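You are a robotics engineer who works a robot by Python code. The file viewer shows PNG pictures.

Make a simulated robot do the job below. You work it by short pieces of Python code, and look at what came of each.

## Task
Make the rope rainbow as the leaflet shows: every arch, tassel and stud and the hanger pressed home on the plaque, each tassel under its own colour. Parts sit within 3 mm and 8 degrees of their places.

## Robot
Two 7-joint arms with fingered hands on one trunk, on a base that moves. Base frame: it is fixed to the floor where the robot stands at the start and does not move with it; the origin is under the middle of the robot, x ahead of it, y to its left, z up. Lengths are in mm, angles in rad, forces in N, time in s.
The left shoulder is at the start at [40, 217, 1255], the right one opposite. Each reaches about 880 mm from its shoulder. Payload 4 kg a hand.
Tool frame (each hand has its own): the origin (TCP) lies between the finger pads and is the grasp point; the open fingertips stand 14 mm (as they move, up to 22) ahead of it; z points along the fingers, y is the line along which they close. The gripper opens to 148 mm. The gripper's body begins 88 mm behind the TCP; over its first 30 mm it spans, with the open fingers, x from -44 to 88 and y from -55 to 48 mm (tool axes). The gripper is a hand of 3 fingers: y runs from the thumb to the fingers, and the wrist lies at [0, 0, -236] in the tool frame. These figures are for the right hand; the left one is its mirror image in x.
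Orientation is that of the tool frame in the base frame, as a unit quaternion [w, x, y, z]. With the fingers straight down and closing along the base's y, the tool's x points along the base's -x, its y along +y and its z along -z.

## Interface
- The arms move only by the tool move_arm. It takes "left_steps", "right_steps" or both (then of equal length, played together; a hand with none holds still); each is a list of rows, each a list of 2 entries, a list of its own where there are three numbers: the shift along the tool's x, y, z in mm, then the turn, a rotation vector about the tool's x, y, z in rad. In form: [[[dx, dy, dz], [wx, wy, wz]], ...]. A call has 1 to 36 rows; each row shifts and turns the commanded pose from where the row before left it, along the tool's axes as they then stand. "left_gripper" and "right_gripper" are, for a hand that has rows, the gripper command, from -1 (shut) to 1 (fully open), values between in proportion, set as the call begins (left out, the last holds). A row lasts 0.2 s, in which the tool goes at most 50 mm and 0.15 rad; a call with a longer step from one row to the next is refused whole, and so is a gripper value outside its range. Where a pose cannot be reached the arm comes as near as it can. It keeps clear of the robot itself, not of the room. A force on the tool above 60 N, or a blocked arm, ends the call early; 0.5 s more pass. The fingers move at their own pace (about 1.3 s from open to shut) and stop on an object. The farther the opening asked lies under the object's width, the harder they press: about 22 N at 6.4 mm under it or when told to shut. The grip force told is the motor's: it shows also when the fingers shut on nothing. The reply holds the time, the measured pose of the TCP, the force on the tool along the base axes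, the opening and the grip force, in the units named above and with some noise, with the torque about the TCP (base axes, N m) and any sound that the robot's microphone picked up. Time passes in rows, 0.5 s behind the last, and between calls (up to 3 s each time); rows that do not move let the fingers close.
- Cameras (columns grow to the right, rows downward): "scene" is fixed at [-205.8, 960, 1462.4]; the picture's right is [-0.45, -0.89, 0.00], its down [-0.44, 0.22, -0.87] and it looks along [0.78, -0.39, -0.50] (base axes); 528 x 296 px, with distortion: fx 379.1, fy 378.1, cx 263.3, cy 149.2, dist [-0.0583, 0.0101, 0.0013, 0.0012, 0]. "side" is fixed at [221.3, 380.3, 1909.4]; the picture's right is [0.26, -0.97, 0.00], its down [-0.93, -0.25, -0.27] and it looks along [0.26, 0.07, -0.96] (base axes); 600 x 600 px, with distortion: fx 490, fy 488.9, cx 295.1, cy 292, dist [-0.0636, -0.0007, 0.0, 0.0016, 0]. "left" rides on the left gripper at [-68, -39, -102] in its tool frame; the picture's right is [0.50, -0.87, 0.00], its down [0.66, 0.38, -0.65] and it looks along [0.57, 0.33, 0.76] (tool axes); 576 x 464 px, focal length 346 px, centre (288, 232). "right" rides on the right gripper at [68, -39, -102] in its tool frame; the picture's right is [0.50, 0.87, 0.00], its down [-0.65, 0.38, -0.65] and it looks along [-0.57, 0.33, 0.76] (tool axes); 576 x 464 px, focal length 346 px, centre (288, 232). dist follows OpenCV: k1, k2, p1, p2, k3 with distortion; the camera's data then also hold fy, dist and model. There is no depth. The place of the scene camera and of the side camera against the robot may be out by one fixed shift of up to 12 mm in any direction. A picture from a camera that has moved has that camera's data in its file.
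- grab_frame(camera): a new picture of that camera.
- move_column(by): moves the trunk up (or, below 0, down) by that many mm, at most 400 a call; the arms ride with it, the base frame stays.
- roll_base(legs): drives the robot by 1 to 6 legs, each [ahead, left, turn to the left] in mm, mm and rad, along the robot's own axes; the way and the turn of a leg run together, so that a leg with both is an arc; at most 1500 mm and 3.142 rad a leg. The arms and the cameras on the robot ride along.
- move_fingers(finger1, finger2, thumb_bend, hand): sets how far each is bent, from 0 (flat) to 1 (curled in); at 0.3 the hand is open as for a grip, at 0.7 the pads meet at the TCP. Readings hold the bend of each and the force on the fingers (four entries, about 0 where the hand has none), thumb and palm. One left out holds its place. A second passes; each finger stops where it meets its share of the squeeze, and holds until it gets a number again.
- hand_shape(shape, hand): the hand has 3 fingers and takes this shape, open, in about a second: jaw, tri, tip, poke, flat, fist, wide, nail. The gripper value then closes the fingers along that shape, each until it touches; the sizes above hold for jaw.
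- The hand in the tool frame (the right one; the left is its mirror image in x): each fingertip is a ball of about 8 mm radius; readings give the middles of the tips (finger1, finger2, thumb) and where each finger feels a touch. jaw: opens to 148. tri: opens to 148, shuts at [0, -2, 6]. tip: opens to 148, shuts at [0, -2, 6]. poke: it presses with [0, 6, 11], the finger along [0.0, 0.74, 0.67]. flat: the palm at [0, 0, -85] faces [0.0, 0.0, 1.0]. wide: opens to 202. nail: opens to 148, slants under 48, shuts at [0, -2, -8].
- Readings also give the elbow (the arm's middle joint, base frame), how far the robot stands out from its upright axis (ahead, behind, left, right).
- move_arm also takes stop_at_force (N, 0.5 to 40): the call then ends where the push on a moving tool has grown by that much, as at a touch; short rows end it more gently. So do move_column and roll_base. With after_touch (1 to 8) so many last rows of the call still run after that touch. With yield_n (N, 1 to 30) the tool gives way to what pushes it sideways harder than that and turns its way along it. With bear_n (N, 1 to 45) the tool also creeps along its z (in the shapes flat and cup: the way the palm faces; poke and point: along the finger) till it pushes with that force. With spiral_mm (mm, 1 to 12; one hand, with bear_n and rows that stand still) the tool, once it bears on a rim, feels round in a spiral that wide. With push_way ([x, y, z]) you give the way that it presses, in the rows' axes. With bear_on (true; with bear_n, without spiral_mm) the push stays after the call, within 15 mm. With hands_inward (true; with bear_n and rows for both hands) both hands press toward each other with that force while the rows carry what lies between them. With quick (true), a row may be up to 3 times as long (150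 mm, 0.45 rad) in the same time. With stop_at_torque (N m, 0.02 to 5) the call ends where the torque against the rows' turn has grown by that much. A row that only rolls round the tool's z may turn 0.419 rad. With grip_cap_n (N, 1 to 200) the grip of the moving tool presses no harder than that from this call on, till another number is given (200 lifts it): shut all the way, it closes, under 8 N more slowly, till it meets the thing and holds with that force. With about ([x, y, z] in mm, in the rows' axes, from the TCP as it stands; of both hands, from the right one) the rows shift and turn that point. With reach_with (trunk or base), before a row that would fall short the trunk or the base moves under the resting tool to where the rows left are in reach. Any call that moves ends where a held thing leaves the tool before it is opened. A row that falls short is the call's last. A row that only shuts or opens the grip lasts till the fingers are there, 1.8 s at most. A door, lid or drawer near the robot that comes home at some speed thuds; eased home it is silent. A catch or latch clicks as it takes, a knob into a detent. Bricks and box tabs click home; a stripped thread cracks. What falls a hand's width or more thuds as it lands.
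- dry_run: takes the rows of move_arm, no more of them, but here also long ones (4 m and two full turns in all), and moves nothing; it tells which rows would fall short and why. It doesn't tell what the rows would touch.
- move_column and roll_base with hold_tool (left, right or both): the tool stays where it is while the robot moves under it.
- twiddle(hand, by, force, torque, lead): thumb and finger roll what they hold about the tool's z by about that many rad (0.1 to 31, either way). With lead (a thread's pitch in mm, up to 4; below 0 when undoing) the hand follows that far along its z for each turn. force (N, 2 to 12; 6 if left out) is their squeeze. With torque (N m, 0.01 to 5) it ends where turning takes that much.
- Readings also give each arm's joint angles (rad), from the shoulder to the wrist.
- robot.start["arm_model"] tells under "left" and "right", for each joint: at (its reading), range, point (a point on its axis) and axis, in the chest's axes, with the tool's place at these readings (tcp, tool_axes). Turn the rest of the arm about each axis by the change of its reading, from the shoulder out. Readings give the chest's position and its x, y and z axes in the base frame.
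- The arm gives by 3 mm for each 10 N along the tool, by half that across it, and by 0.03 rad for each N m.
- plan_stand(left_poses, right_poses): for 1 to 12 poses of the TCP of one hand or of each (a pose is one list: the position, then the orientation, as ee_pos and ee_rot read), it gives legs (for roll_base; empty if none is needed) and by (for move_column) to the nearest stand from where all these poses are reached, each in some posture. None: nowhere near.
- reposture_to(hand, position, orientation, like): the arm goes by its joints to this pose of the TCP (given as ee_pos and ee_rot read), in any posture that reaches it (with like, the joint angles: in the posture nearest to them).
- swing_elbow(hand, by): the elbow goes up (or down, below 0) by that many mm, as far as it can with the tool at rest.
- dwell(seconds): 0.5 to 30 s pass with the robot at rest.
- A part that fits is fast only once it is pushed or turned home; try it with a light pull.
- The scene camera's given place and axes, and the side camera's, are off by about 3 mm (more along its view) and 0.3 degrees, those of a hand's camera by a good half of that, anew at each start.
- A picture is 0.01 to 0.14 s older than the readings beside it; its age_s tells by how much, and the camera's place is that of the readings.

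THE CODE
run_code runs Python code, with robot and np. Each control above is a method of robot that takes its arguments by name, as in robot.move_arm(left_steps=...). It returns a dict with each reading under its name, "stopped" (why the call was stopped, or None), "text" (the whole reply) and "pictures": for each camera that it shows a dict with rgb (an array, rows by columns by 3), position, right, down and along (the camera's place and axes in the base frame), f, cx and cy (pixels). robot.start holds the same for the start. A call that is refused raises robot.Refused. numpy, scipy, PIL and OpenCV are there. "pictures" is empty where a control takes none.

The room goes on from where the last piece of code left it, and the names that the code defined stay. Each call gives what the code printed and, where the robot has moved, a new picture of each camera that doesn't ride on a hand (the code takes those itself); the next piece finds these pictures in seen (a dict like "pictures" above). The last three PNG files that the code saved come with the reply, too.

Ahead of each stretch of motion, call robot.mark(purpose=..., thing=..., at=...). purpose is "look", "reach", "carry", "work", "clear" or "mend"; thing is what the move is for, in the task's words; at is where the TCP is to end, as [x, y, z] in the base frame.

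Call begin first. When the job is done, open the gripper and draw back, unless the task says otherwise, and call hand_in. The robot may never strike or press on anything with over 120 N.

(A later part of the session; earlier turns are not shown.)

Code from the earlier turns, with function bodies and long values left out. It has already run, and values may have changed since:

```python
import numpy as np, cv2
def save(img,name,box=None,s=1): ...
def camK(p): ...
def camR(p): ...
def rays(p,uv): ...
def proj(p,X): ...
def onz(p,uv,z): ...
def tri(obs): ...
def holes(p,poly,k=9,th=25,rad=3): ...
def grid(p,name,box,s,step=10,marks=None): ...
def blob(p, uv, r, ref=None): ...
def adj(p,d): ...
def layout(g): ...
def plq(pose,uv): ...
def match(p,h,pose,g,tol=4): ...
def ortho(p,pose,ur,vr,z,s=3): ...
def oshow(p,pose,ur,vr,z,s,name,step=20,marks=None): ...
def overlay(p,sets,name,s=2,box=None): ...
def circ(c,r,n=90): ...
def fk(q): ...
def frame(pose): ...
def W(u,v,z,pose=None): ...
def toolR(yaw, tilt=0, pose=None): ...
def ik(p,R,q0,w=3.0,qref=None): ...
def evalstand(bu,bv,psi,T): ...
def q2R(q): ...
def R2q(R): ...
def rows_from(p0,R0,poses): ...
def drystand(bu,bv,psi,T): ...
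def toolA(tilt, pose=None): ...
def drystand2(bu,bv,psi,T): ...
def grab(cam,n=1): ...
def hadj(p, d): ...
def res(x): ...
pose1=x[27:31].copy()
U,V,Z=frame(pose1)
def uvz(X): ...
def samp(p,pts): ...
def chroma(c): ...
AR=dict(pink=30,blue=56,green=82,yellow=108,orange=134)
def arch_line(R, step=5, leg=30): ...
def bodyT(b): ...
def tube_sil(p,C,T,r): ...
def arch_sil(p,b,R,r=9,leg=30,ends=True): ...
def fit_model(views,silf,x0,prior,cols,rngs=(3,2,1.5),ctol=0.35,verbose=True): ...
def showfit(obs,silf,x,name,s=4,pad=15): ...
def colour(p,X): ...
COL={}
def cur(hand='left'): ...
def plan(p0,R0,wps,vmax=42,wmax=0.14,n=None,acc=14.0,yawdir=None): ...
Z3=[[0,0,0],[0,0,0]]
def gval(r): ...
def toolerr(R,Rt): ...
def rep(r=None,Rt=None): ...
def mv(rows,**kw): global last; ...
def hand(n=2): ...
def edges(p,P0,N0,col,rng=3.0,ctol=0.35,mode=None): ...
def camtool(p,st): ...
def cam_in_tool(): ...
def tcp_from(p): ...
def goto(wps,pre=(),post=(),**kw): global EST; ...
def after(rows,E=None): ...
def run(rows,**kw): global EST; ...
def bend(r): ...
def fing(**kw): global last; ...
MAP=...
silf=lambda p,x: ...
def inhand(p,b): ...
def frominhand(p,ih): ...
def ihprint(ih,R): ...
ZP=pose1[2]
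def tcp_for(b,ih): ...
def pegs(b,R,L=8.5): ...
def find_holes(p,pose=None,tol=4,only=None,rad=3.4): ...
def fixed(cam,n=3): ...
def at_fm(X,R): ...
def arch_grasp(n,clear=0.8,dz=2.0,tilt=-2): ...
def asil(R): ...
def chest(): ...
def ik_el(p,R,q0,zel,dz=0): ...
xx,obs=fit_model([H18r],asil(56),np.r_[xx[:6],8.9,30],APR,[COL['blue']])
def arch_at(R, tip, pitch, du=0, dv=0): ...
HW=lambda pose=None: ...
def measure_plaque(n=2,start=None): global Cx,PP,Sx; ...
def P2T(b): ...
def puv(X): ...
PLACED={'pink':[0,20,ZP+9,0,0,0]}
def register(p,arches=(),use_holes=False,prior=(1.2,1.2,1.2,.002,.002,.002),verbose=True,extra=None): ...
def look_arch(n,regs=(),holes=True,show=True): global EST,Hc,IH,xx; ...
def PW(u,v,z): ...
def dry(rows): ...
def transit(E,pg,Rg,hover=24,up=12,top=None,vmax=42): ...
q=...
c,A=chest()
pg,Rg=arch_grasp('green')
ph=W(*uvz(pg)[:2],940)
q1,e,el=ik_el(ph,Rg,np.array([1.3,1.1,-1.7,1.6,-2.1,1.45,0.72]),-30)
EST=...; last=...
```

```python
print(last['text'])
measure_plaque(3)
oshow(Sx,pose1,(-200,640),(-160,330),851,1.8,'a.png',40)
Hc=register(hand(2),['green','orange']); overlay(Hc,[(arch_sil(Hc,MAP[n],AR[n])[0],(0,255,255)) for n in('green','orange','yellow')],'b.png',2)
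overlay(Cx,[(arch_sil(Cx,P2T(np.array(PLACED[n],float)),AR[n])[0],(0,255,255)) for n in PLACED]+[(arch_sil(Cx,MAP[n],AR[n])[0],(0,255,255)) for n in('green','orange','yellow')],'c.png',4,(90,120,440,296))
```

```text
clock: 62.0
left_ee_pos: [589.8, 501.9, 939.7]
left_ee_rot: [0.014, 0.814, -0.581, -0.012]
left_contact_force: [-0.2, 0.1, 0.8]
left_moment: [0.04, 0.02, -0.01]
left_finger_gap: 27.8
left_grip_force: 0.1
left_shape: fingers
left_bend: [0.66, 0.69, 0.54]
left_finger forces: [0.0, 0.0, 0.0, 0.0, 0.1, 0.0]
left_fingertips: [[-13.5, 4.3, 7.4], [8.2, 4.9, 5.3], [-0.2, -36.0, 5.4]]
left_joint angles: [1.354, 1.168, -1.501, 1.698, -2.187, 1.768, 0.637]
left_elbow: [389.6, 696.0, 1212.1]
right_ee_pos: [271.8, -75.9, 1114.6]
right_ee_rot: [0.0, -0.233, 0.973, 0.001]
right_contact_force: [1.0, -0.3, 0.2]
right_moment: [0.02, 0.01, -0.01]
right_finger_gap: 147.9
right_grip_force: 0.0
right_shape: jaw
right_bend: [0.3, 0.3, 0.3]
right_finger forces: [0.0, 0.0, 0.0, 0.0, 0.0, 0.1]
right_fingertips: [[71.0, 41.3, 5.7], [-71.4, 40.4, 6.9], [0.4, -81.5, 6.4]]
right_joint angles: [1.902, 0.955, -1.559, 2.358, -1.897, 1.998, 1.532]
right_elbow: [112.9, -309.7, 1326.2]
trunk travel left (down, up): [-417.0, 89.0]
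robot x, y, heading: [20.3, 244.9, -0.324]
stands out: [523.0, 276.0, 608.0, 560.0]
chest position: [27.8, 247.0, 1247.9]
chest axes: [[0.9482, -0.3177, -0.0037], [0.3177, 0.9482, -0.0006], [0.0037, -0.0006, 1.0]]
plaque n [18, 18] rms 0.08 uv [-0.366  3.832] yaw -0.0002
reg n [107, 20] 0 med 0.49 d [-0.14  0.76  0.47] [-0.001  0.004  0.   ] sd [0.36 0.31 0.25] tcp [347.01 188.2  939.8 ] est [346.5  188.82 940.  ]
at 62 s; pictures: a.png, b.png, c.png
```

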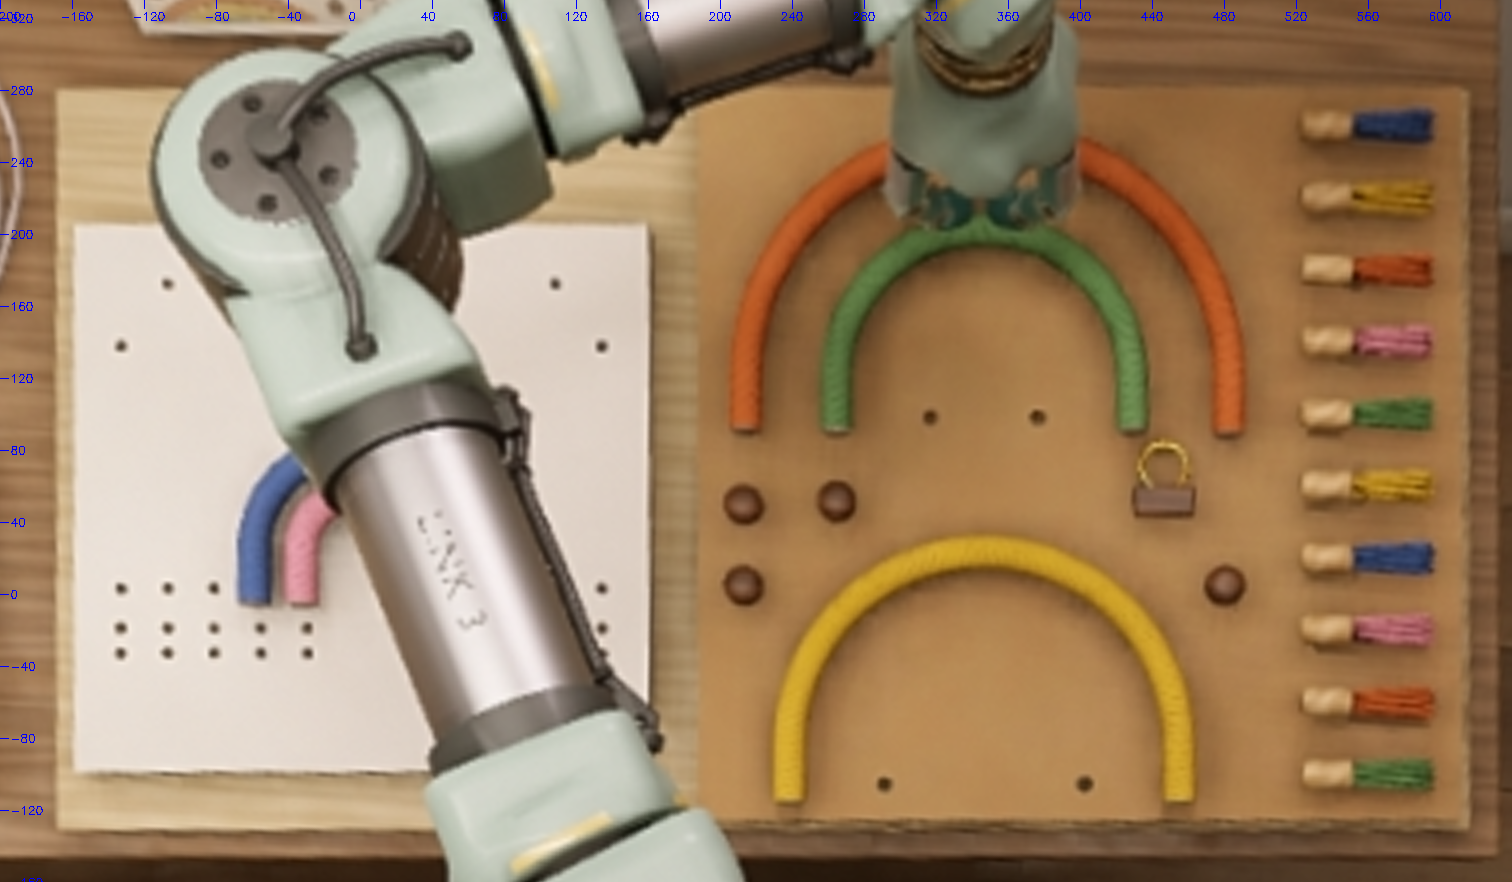

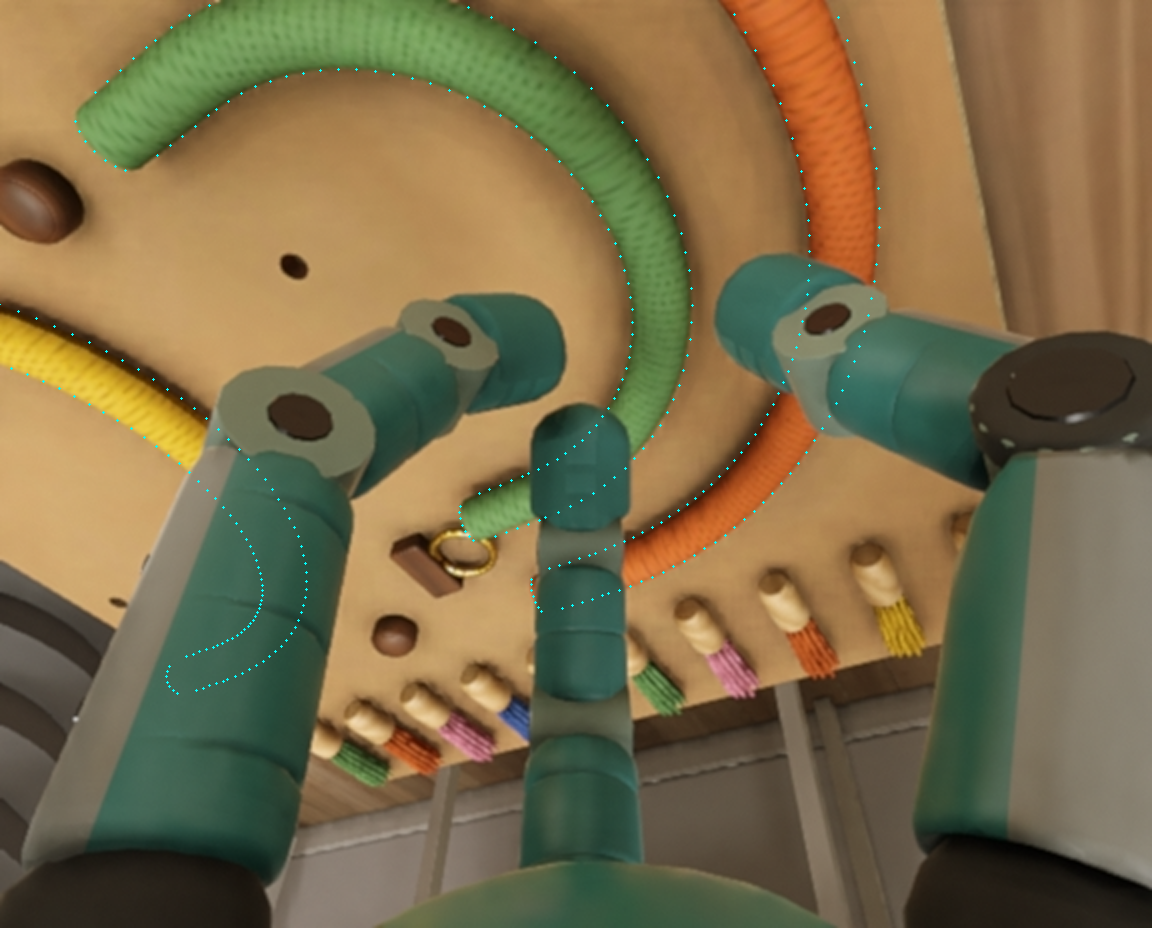

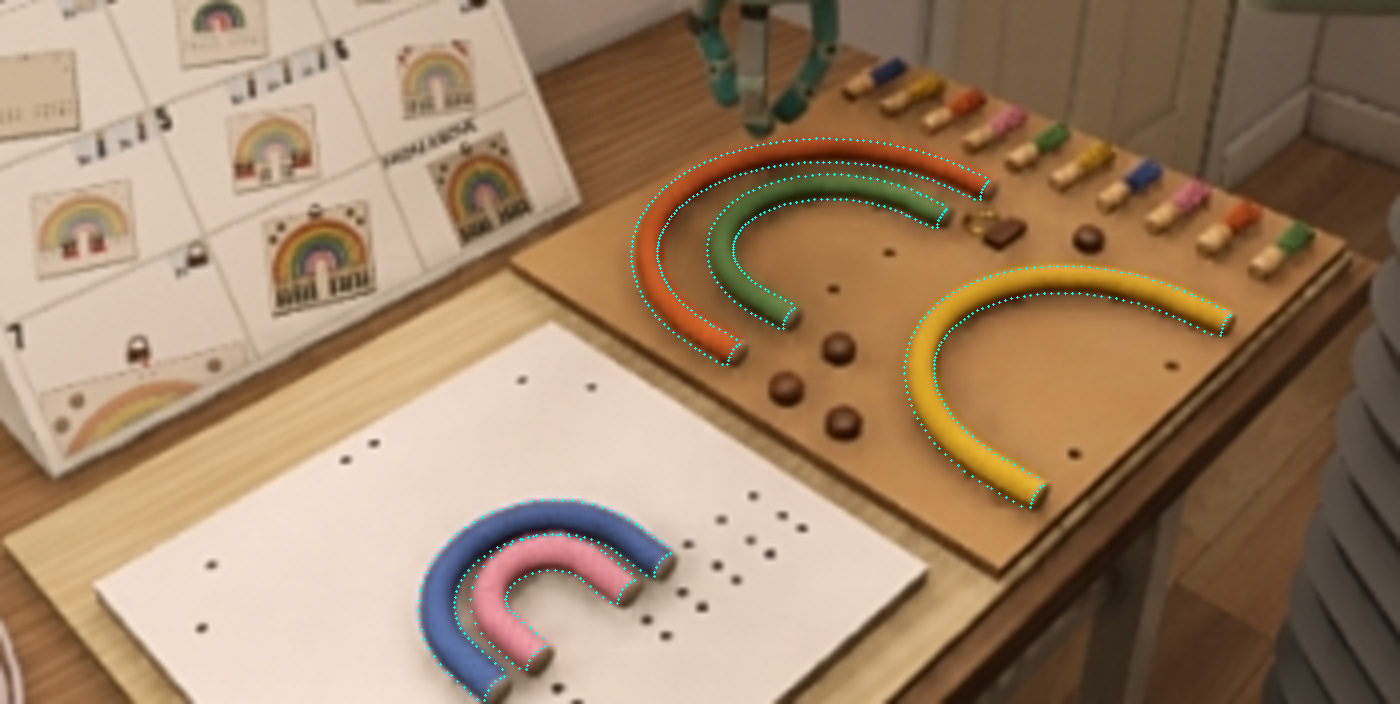

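```python
class Halt(Exception): pass
def chk(allow=False):
    bad=[l for l in last['text'].split('\n') if 'out of reach' in l]
    if bad or (last['stopped'] and not allow): rep(); raise Halt(str(last['stopped'])+str(bad))
Hc=register(Hc,['green','yellow']); EST=list(tcp_from(Hc))
xo,_=fit_model([Hc,Sx],asil(134),np.r_[MAP['orange'],8.9,30],[3,3,.2,.001,.001,.03,.2,.2],[COL['orange']]*2); MAP['orange']=xo[:6]
fing(finger1=0.695,finger2=0.695,thumb_bend=0.555); rep()
pg,Rg=arch_grasp('green',clear=0.4)
goto([(pg+[0,0,22],Rg)],vmax=30,grip_cap_n=14); chk(); rep(Rt=Rg)
Hc=register(hand(2),['green']); EST=list(tcp_from(Hc))
print(dry(plan(EST[0],EST[1],[(pg,Rg)],vmax=10)))
```

```text
reg n [108] 0 med 0.33 d [-0.24  0.15  0.5 ] [ 0.    -0.002 -0.001] sd [0.37 0.33 0.25] tcp [346.93 188.33 940.42] est [346.5  188.82 940.  ]
  n [21, 3] med 0.32 x [348.04  119.428 853.517  -0.     -0.     -0.      8.946  30.   ] sd [0.31  0.239 0.193 0.001 0.001 0.03  0.108 0.2  ]
t 62.9 stop None uvz [347.57 188.22 939.4 ] F [ 0.  -0.9  0.3] M [-0.06  0.   -0.02] gap 26.6 grip 0.1 
    left_mean force: [0.07, -0.17, 0.08]
    left_bend: [0.69, 0.69, 0.54]
    left_finger forces: [0.0, 0.0, 0.0, 0.0, 0.0, 0.0]
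    left_fingertips: [[-8.8, 5.0, 5.6], [8.2, 4.9, 5.3], [-0.2, -36.0, 5.4]]
    left_joint angles: [1.354, 1.168, -1.501, 1.698, -2.187, 1.766, 0.637]
t 63.9 stop None uvz [347.36 189.14 883.2 ] F [ 0.5 -0.4  0.5] M [ 0.01 -0.    0.01] gap 26.6 grip 0.0 rot [ 0.    -0.003 -0.002]
    left_bend: [0.69, 0.69, 0.54]
    left_finger forces: [0.0, 0.0, 0.1, 0.0, 0.1, 0.1]
    left_fingertips: [[-7.7, 5.3, 5.9], [8.2, 4.9, 5.3], [-0.2, -36.0, 5.4]]
    left_joint angles: [1.223, 1.136, -1.494, 1.648, -2.187, 1.616, 0.688]
    left joints allow a turn about the tool's z of: [3.84, -2.443]
reg n [88] 0 med 0.31 d [ 0.1  -1.06 -1.19] [-0. -0. -0.] sd [0.28 0.21 0.21] tcp [347.25 188.15 883.71] est [346.5  189.22 883.43]
every row is in reach
at 64 s; pictures: scene, side
```

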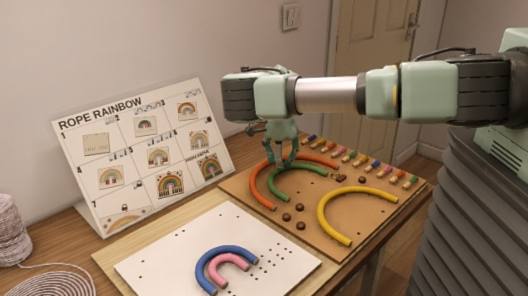

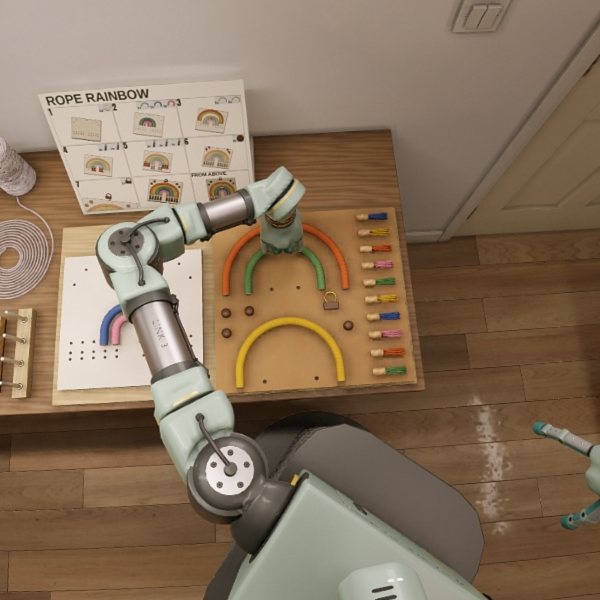

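```python
goto([(pg,Rg)],vmax=10,stop_at_force=5); chk(); rep(Rt=Rg)
run([Z3]*3,left_gripper=-1,grip_cap_n=14); rep()
IH=inhand(EST,MAP['green']) if False else (EST[1].T@(bodyT(MAP['green'])[0]-EST[0]),EST[1].T@bodyT(MAP['green'])[1])
look_arch('green',['orange','yellow'],holes=False)
```

```text
t 65.4 stop None uvz [345.54 190.61 860.  ] F [ 0.4 -0.4  0.7] M [-0.    0.02  0.  ] gap 26.5 grip 0.1 rot [ 0.    -0.003 -0.002]
    left_bend: [0.69, 0.69, 0.54]
    left_finger forces: [0.2, 0.2, 0.0, 0.0, 0.0, 0.0]
    left_fingertips: [[-7.7, 5.3, 5.9], [8.2, 4.9, 5.3], [-0.2, -36.0, 5.4]]
    left_joint angles: [1.175, 1.119, -1.492, 1.609, -2.185, 1.559, 0.695]
    left joints allow a turn about the tool's z of: [3.84, -2.443]
t 66.6 stop None uvz [345.32 190.58 859.7 ] F [0.  0.4 0.7] M [0.02 0.   0.01] gap 15.9 grip 14.1 
    left_mean force: [-0.03, -0.08, 0.22]
    left_bend: [0.71, 0.71, 0.59]
    left_finger forces: [0.0, 0.0, 0.0, 0.0, 12.8, 0.1]
    left_fingertips: [[-5.0, 1.0, 6.4], [5.2, 1.8, 7.0], [0.0, -27.2, 5.3]]
    left_touch: [-, -, [-0.6, -22.2, 6.1]]
    left_joint angles: [1.175, 1.119, -1.492, 1.609, -2.185, 1.559, 0.695]
    left joints allow a turn about the tool's z of: [3.84, -2.443]
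reg n [24] 0 med 0.17 d [-0.02  0.05  0.37] [ 0. -0. -0.] sd [0.47 0.88 0.46] tcp [347.61 189.4  860.28] est [346.5  189.22 861.43]
  n [59] med 0.36 x [347.675 120.98  853.058   0.001   0.002   0.003   8.978  30.005] sd [0.05  0.08  0.195 0.003 0.002 0.003 0.029 0.199]
  in hand: apex [ -0.15 -13.82   6.64] pegs [-82.09  87.63  27.32] [81.9  87.35 28.22]
  pegs [[266.03, 97.02, -12.44], [430.03, 97.49, -12.85]] apex [347.78 199.23   4.99]
at 67 s; pictures: scene, side, a.png
```

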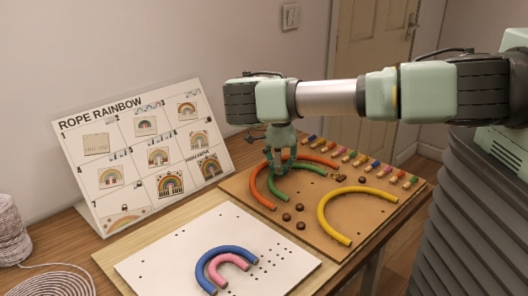

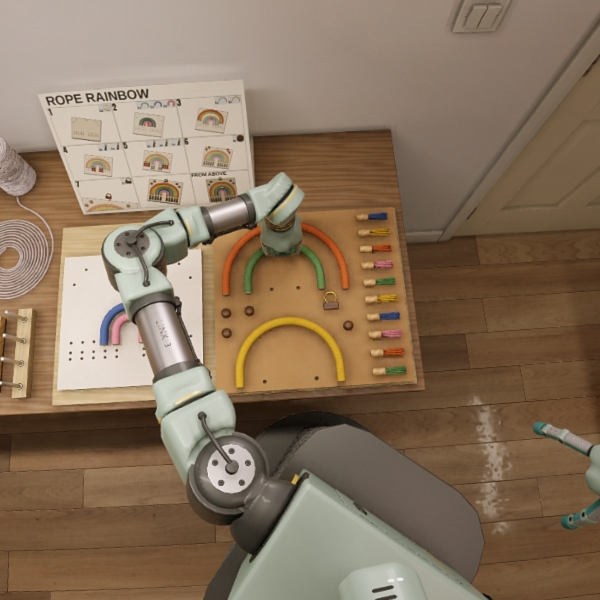

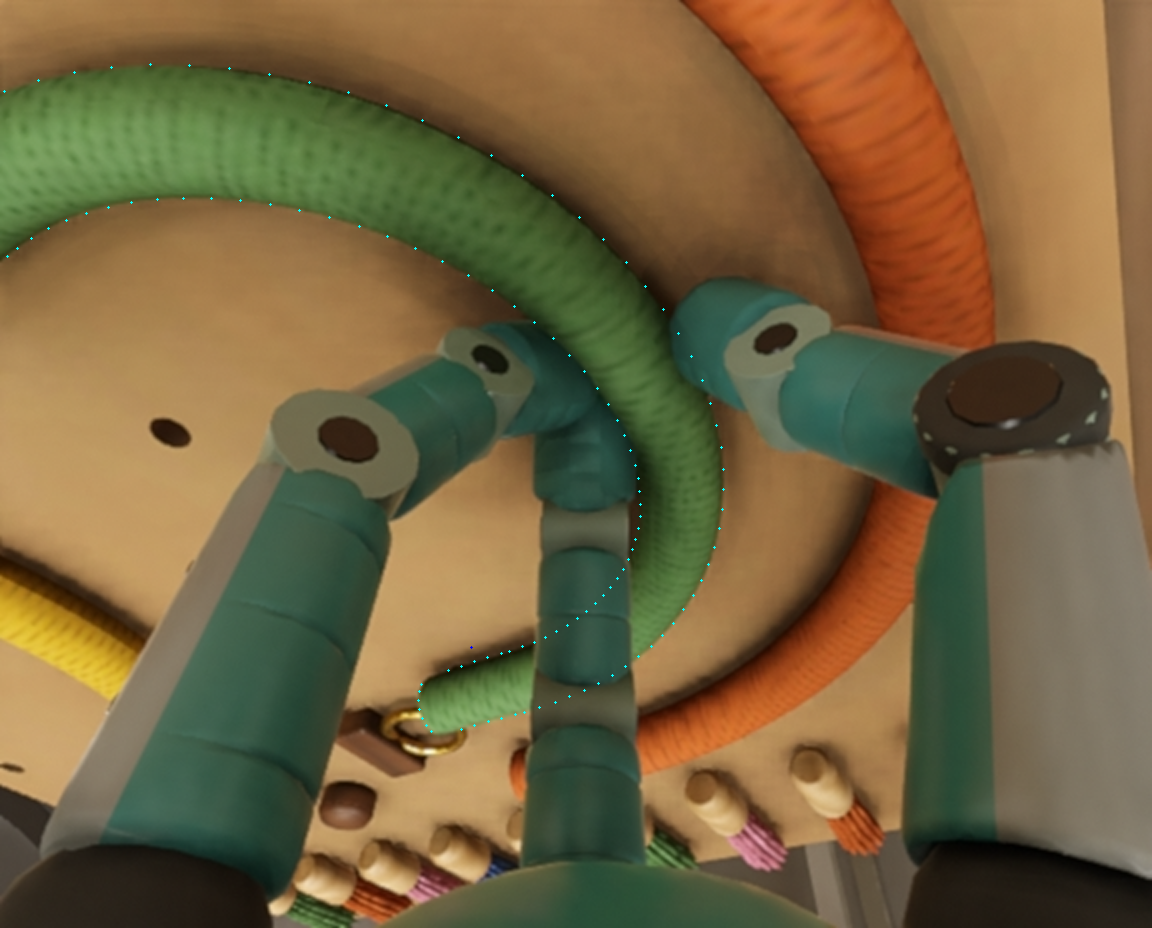

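```python
def carry_arch(n,pitch,tip=12,top=922):
    pt,Rt=tcp_for(P2T(arch_at(AR[n],tip,pitch)),IH); print(uvz(pt))
    robot.mark(purpose='carry',thing=n+' arch',at=pt.round().tolist())
    p0,R0_=EST; u0=uvz(p0); ut=uvz(pt); d=ut[:2]-u0[:2]; d/=np.linalg.norm(d)
    p2=p0+[0,0,18]
    rows=plan(p0,R0_,[(p2,R0_)],n=3)
    rows+=plan(p2,R0_,[(W(*(u0[:2]+12*d),top-8),R0_),(W(*(u0[:2]+70*d),top),R0_),(W(*(ut[:2]-40*d),top),Rt),(W(*(ut[:2]-4*d),top-10),Rt),(pt,Rt)],vmax=32)
    t=dry(rows); print(len(rows),t)
    if not t.startswith('every'): raise Halt(t)
    run(rows); chk(); rep(Rt=Rt)
carry_arch('green',0.07)
look_arch('green',['pink','blue'])
```

```text
[ -0.253  90.323 890.929]
17 every row is in reach
t 70.5 stop None uvz [ -2.4   92.88 892.3 ] F [-0.3 -0.1 -0.8] M [ 0.02  0.02 -0.03] gap 15.4 grip 14.3 rot [-0.004  0.005  0.   ]
    left_bend: [0.7, 0.7, 0.59]
    left_finger forces: [0.0, 0.0, 0.0, 0.0, 14.0, 0.0]
    left_fingertips: [[-6.8, 2.4, 7.4], [5.2, 3.0, 7.4], [0.5, -24.4, 4.4]]
    left_touch: [-, -, [-0.1, -20.7, 6.2]]
    left_joint angles: [1.201, 1.958, -1.782, 1.808, -1.888, 1.14, 0.182]
    left joints allow a turn about the tool's z of: [3.142, -3.491]
reg n [41, 66] 4 med 0.34 d [ 0.85 -0.46 -0.1 ] [-0.001 -0.001 -0.001] sd [0.27 0.17 0.1 ] tcp [ -2.4   91.78 893.91] est [ -0.25  90.32 890.93]
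  n [78] med 0.44 x [ -3.806  23.7   874.558   0.162   0.01   -0.013   8.852  29.988] sd [0.046 0.046 0.151 0.002 0.002 0.003 0.023 0.197]
  in hand: apex [ -0.33 -12.66   6.53] pegs [-83.59  85.32  36.55] [80.39 86.94 38.14]
  pegs [[-85.86, 3.88, 6.83], [78.12, 2.01, 4.95]] apex [ -2.37 100.79  39.58]
at 71 s; pictures: scene, side, a.png
```

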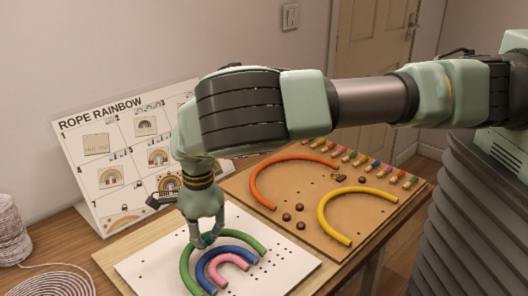

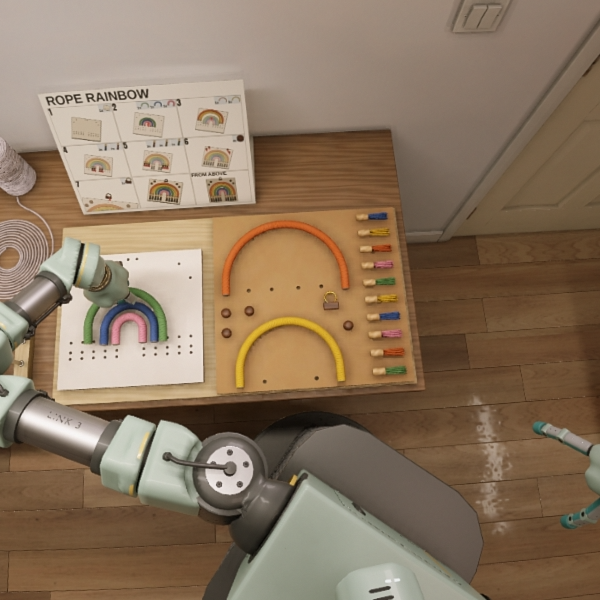

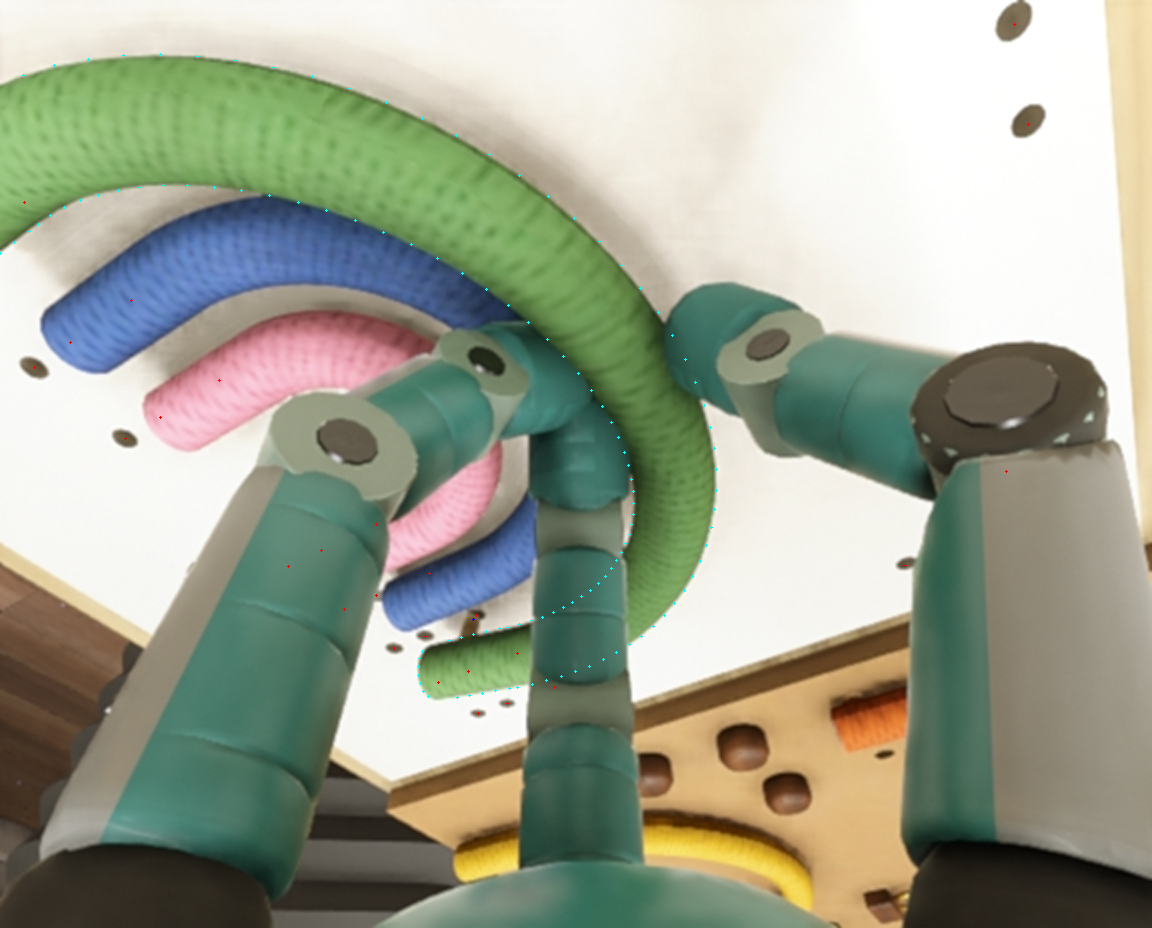

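```python
def look_arch3(n,regs=(),holes=True,show=True,nf=3):
    global EST,IH,xx,Hc,Sx,Cx
    R=AR[n]; measure_plaque(nf); Hc=register(hand(2),regs,use_holes=holes); EST=list(tcp_from(Hc))
    x1,_=fit_model([Hc],asil(R),np.r_[frominhand(Hc,IH),8.9,29.9],[3,3,3,.1,.1,.1,.2,.1],[COL[n]],rngs=(7,5,3,2,1.5))
    Hc['k']=0; Sx['k']=1; Cx['k']=2; Sx['sig']=Cx['sig']=0.3
    silf=lambda p,x:arch_sil(p,x[:6],R,x[6+2*p['k']],x[7+2*p['k']])
    xx,obs=fit_model([Hc,Sx,Cx],silf,np.r_[x1,8.9,30.5,8.9,30.5],[3,3,3,.1,.1,.1,.2,.1,1,2,1,2],[COL[n]]*3,rngs=(2,1.5),verbose=False)
    print('  n',[int(o[1].sum()) for o in obs],xx)
    IH=inhand(Hc,xx[:6]); ihprint(IH,R); print('  hand only',puv(pegs(x1[:6],R)).round(2).tolist()); print('  pegs',puv(pegs(xx[:6],R)).round(2).tolist(),'apex',puv(bodyT(xx[:6])[0]+bodyT(xx[:6])[1]@[0,R,0]).round(2))
    if show: showfit(obs,silf,xx,'a.png')
look_arch3('green',['pink','blue'])
```

```text
plaque n [27, 16] rms 0.07 uv [-0.364  3.819] yaw -0.0002
reg n [41, 66] 4 med 0.33 d [ 0.85 -0.45 -0.11] [-0.001 -0.001 -0.001] sd [0.26 0.17 0.1 ] tcp [ -2.4   91.78 893.9 ] est [ -2.4   91.78 893.91]
  n [79] med 0.4 x [ -3.792  23.693 874.527   0.162   0.01   -0.014   8.852  29.897] sd [0.046 0.046 0.151 0.002 0.002 0.002 0.023 0.1  ]
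  n [79, 91, 101] [ -3.759  23.704 874.378   0.164   0.009  -0.017   8.848  29.834   8.931  30.752   8.822  31.731]
  in hand: apex [  0.08 -12.63   6.5 ] pegs [-83.6   84.89  36.88] [80.38 87.26 38.25]
  hand only [[-85.86, 4.0, 6.77], [78.11, 1.91, 4.95]]
  pegs [[-85.87, 4.33, 6.51], [78.11, 1.7, 4.83]] apex [ -1.96 100.77  39.6 ]
at 71 s; pictures: a.png
```

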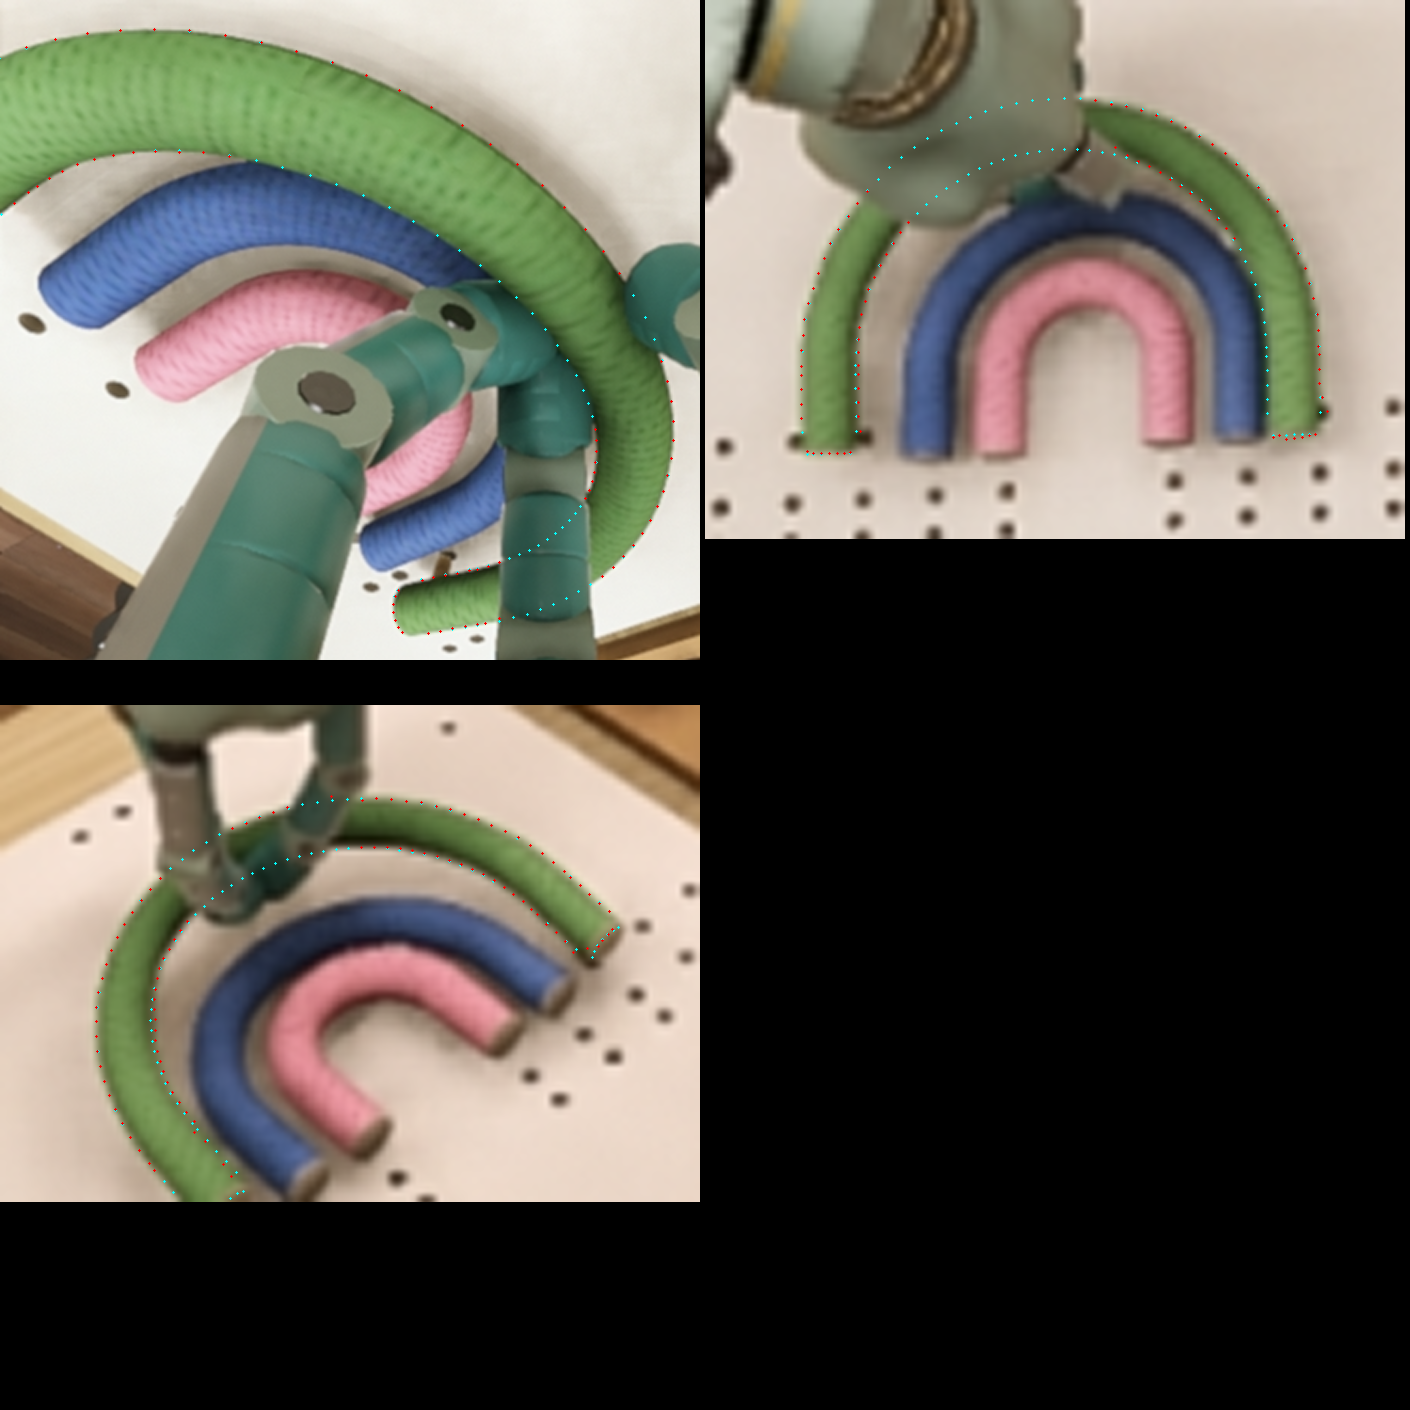

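```python
pt,Rt=tcp_for(P2T(arch_at(82,2.5,0.10)),IH)
goto([(pt,Rt)],vmax=5,wmax=0.03); chk(); rep(Rt=Rt)
look_arch3('green',['pink','blue'],show=False)
```

```text
t 71.5 stop None uvz [  0.37  90.77 884.2 ] F [-0.5 -0.2  0. ] M [ 0.01 -0.   -0.02] gap 15.4 grip 13.9 rot [ 0.002 -0.004 -0.001]
    left_bend: [0.7, 0.7, 0.59]
    left_finger forces: [0.1, 0.0, 0.0, 0.0, 14.1, 0.0]
    left_fingertips: [[-6.8, 2.4, 7.4], [5.2, 3.0, 7.4], [0.5, -24.4, 4.4]]
    left_touch: [-, -, [0.0, -21.4, 5.7]]
    left_joint angles: [1.19, 1.915, -1.791, 1.751, -1.833, 1.175, 0.145]
    left joints allow a turn about the tool's z of: [3.142, -2.967]
plaque n [28, 15] rms 0.07 uv [-0.36   3.826] yaw -0.0002
reg n [38, 61] 3 med 0.32 d [ 0.02 -1.11  0.88] [-0.    -0.001 -0.002] sd [0.27 0.16 0.1 ] tcp [  0.93  90.36 884.61] est [ -0.29  91.17 885.21]
  n [78] med 0.39 x [  1.037  21.164 869.374   0.1    -0.004   0.005   8.85   29.896] sd [0.051 0.048 0.179 0.002 0.002 0.002 0.027 0.1  ]
  n [76, 108, 97] [  1.014  21.158 869.313   0.102  -0.004   0.004   8.855  29.869   8.971  32.114   8.877  31.934]
  in hand: apex [ -0.15 -12.61   6.56] pegs [-83.55  85.11  37.03] [80.43 87.09 38.2 ]
  hand only [[-80.43, -1.24, 1.45], [83.57, -0.4, 2.14]]
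  pegs [[-80.46, -1.12, 1.31], [83.53, -0.45, 2.08]] apex [ 1.   98.91 29.46]
at 71 s; pictures: scene, side
```

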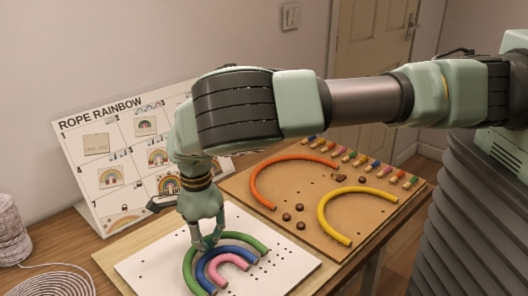

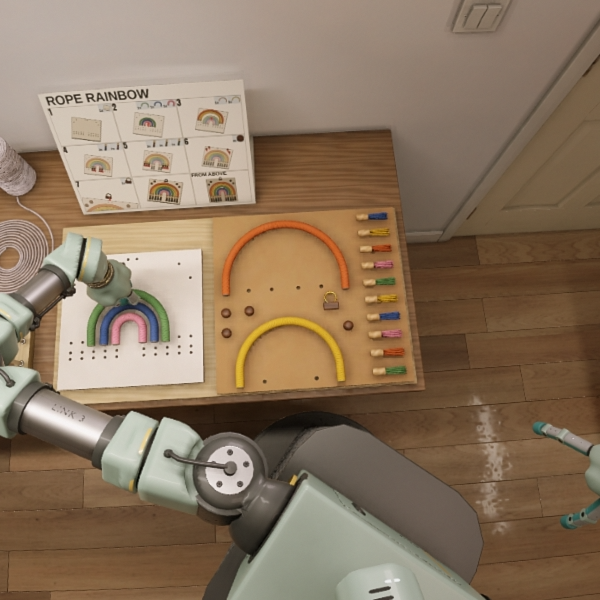

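```python
E0=after([],None); p1,Rt=tcp_for(P2T(arch_at(82,1.5,0.10,0.3,-0.15)),IH); p2,_=tcp_for(P2T(arch_at(82,-3.0,0.10,0.3,0.0)),IH)
rows=rows_from(EST[0],EST[1],[(p1,Rt)])+[Z3]+plan(p1,Rt,[(p2,Rt)],n=3)
run(rows,stop_at_force=3); rep(Rt=Rt)
look_arch3('green',['pink','blue'],show=False)
overlay(Hc,[(HW(),(255,0,0)),(pegs(xx[:6],82),(0,0,255))],'a.png',6,(150,250,330,380))
```

```text
t 72.9 stop None uvz [ -1.52  91.73 878.8 ] F [-0.5  0.2  0.1] M [ 0.03 -0.04  0.  ] gap 15.4 grip 13.6 rot [ 0.01   0.001 -0.001]
    left_bend: [0.7, 0.7, 0.59]
    left_finger forces: [0.0, 0.0, 0.1, 0.0, 13.7, 0.0]
    left_fingertips: [[-6.8, 2.4, 7.4], [5.2, 3.0, 7.4], [0.3, -26.0, 4.8]]
    left_touch: [-, -, [0.3, -20.8, 5.9]]
    left_joint angles: [1.19, 1.913, -1.789, 1.749, -1.841, 1.176, 0.14]
    left joints allow a turn about the tool's z of: [3.142, -2.967]
plaque n [28, 14] rms 0.07 uv [-0.361  3.81 ] yaw -0.0003
reg n [34, 66] 2 med 0.35 d [0.54 0.1  2.59] [ 0.    -0.001 -0.003] sd [0.27 0.17 0.11] tcp [ -0.38  91.83 881.01] est [  0.21  91.2  879.77]
  n [78] med 0.42 x [ -0.789  22.631 866.599   0.09    0.002  -0.      8.888  29.899] sd [0.045 0.051 0.153 0.002 0.002 0.002 0.025 0.1  ]
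  n [79, 108, 100] [ -0.775  22.608 866.404   0.093  -0.     -0.003   8.886  29.841   8.982  31.869   8.961  31.726]
  in hand: apex [ -0.12 -12.62   6.59] pegs [-83.07  85.82  35.97] [80.92 87.14 36.84]
  hand only [[-82.47, 0.47, -0.64], [81.53, 0.48, -0.96]]
  pegs [[-82.47, 0.73, -1.05], [81.53, 0.3, -1.07]] apex [ -0.2  100.44  25.87]
at 73 s; pictures: scene, side, a.png
```

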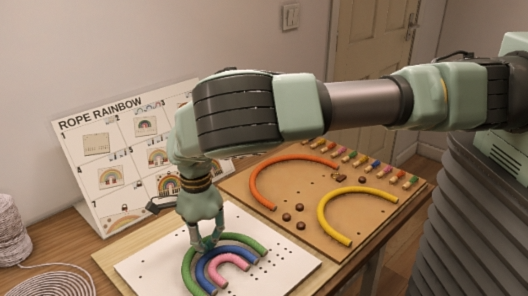

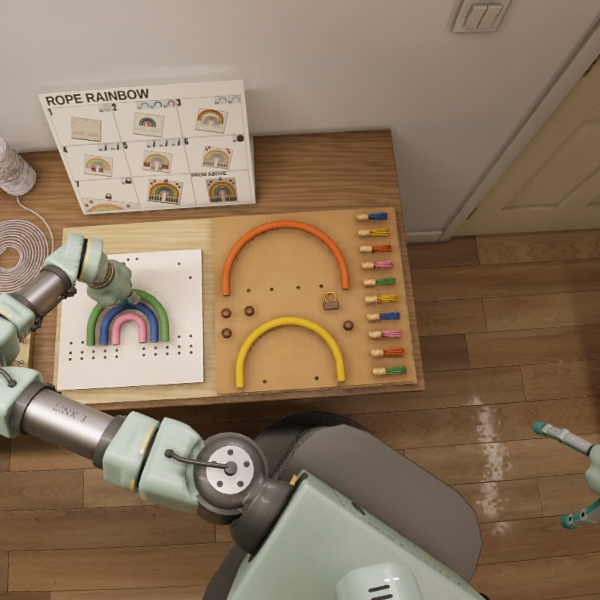

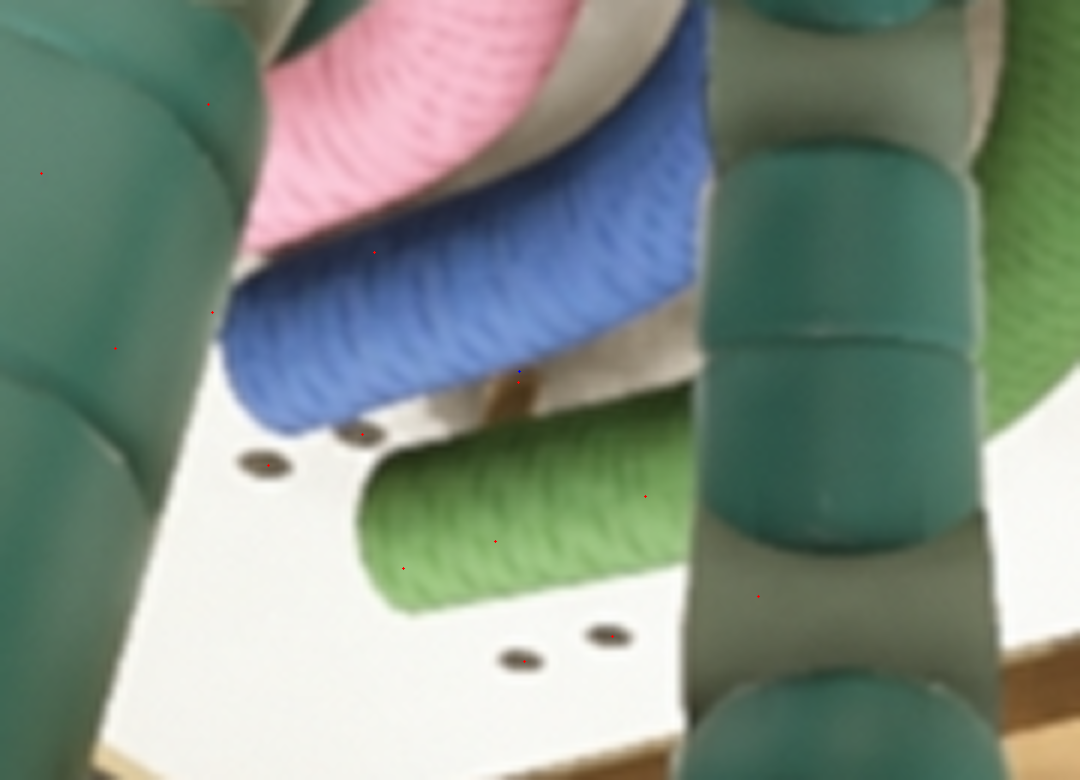

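```python
goto([(EST[0]+[0,0,-2.0]+0.1*U-0.2*V,EST[1])],n=2,stop_at_force=3); rep(Rt=Rt)
look_arch3('green',['pink','blue'],show=False)
```

```text
t 73.5 stop None uvz [ -0.76  92.11 878.  ] F [ 0.2 -0.5  1.3] M [-0.03 -0.01  0.06] gap 15.4 grip 14.6 rot [ 0.008 -0.    -0.004]
    left_bend: [0.7, 0.7, 0.59]
    left_finger forces: [0.1, 0.0, 0.0, 0.1, 14.1, 0.1]
    left_fingertips: [[-6.8, 2.4, 7.4], [5.2, 3.0, 7.4], [0.3, -26.0, 4.8]]
    left_touch: [-, -, [0.5, -20.8, 6.1]]
    left_joint angles: [1.19, 1.913, -1.794, 1.751, -1.841, 1.168, 0.147]
    left joints allow a turn about the tool's z of: [3.142, -2.967]
plaque n [28, 14] rms 0.07 uv [-0.364  3.809] yaw -0.0003
reg n [35, 64] 2 med 0.32 d [ 0.68 -1.16  0.68] [ 0.    -0.001 -0.002] sd [0.25 0.16 0.11] tcp [  0.08  91.15 879.33] est [ -0.28  91.63 879.01]
  n [77] med 0.44 x [ -0.536  22.069 864.481   0.096   0.004  -0.003   8.898  29.897] sd [0.044 0.049 0.153 0.002 0.002 0.002 0.024 0.1  ]
  n [76, 106, 102] [ -0.526  22.039 864.283   0.099   0.002  -0.005   8.898  29.844   9.191  31.162   8.906  31.622]
  in hand: apex [ -0.2  -12.67   6.56] pegs [-83.28  85.55  36.27] [80.7  87.01 37.4 ]
  hand only [[-82.3, 0.21, -2.69], [81.7, -0.15, -3.37]]
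  pegs [[-82.28, 0.41, -3.15], [81.72, -0.28, -3.44]] apex [ 0.19 99.82 24.24]
at 74 s; pictures: scene, side
```

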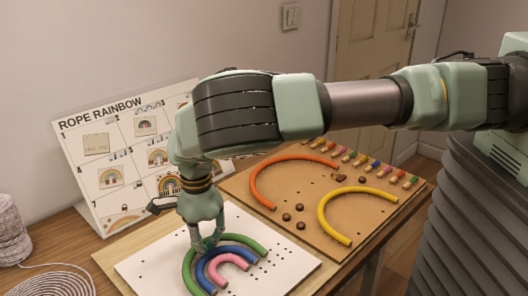

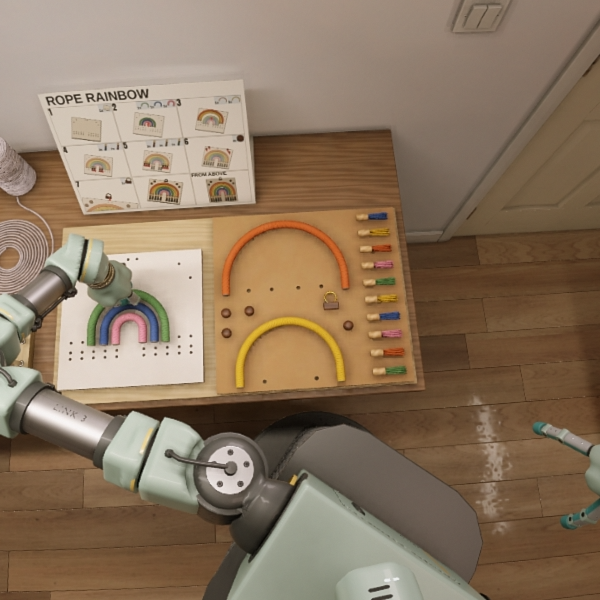

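```python
def release_arch(n,regs):
    global IH
    fing(finger1=0.697,finger2=0.697,thumb_bend=0.555); rep()
    IH=inhand(Hc,P2T(np.array([0,20,ZP+10,0,0,0.])))
    look_arch3(n,regs,show=False,nf=2)
def press_arch(n):
    Rk=EST[1]; p1,_=at_fm(PW(0,20+np.sqrt(AR[n]**2-64),ZP+26+4.5),Rk)
    robot.mark(purpose='work',thing=n+' arch',at=(p1-[0,0,5]).round().tolist())
    rows=plan(EST[0],EST[1],[(EST[0]+[0,0,4.5]+3*V,Rk),(p1,Rk)],vmax=10)
    run(rows)
    if last['stopped']: rep(); goto([(p1,Rk)],vmax=10); chk()
    goto([(p1-[0,0,10],Rk)],n=5,stop_at_force=8); rep()
release_arch('green',['pink','blue'])
```

```text
t 74.9 stop None uvz [ -0.7   91.66 877.6 ] F [ 0.  -0.9 -0.5] M [ 0.03 -0.01  0.  ] gap 24.6 grip 0.1 
    left_mean force: [0.37, 0.06, 0.64]
    left_bend: [0.69, 0.69, 0.55]
    left_finger forces: [0.1, 0.0, 0.0, 0.1, 0.0, 0.0]
    left_fingertips: [[-9.0, 4.7, 4.9], [8.0, 4.8, 5.9], [0.3, -33.1, 5.2]]
    left_joint angles: [1.19, 1.911, -1.796, 1.751, -1.841, 1.168, 0.147]
plaque n [27, 15] rms 0.07 uv [-0.356  3.809] yaw -0.0004
reg n [43, 62] 2 med 0.32 d [ 0.97 -0.9   0.71] [-0.     0.    -0.002] sd [0.22 0.17 0.11] tcp [  0.37  90.86 878.88] est [  0.08  91.15 879.33]
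  n [100] med 0.34 x [ -0.298  23.617 856.927  -0.005   0.003  -0.001   8.924  29.903] sd [0.035 0.041 0.164 0.003 0.002 0.002 0.019 0.099]
  n [100, 105, 67] [ -0.29   23.579 856.86   -0.005   0.002  -0.002   8.928  29.863   9.262  33.201   9.157  32.673]
  in hand: apex [ -0.5  -15.37  21.96] pegs [-83.27  85.64  41.48] [80.73 86.68 42.47]
  hand only [[-82.02, -0.19, -8.42], [81.98, -0.36, -8.88]]
  pegs [[-82.01, -0.16, -8.57], [81.99, -0.47, -8.87]] apex [  0.22 101.77   8.29]
at 75 s; pictures: scene, side
```

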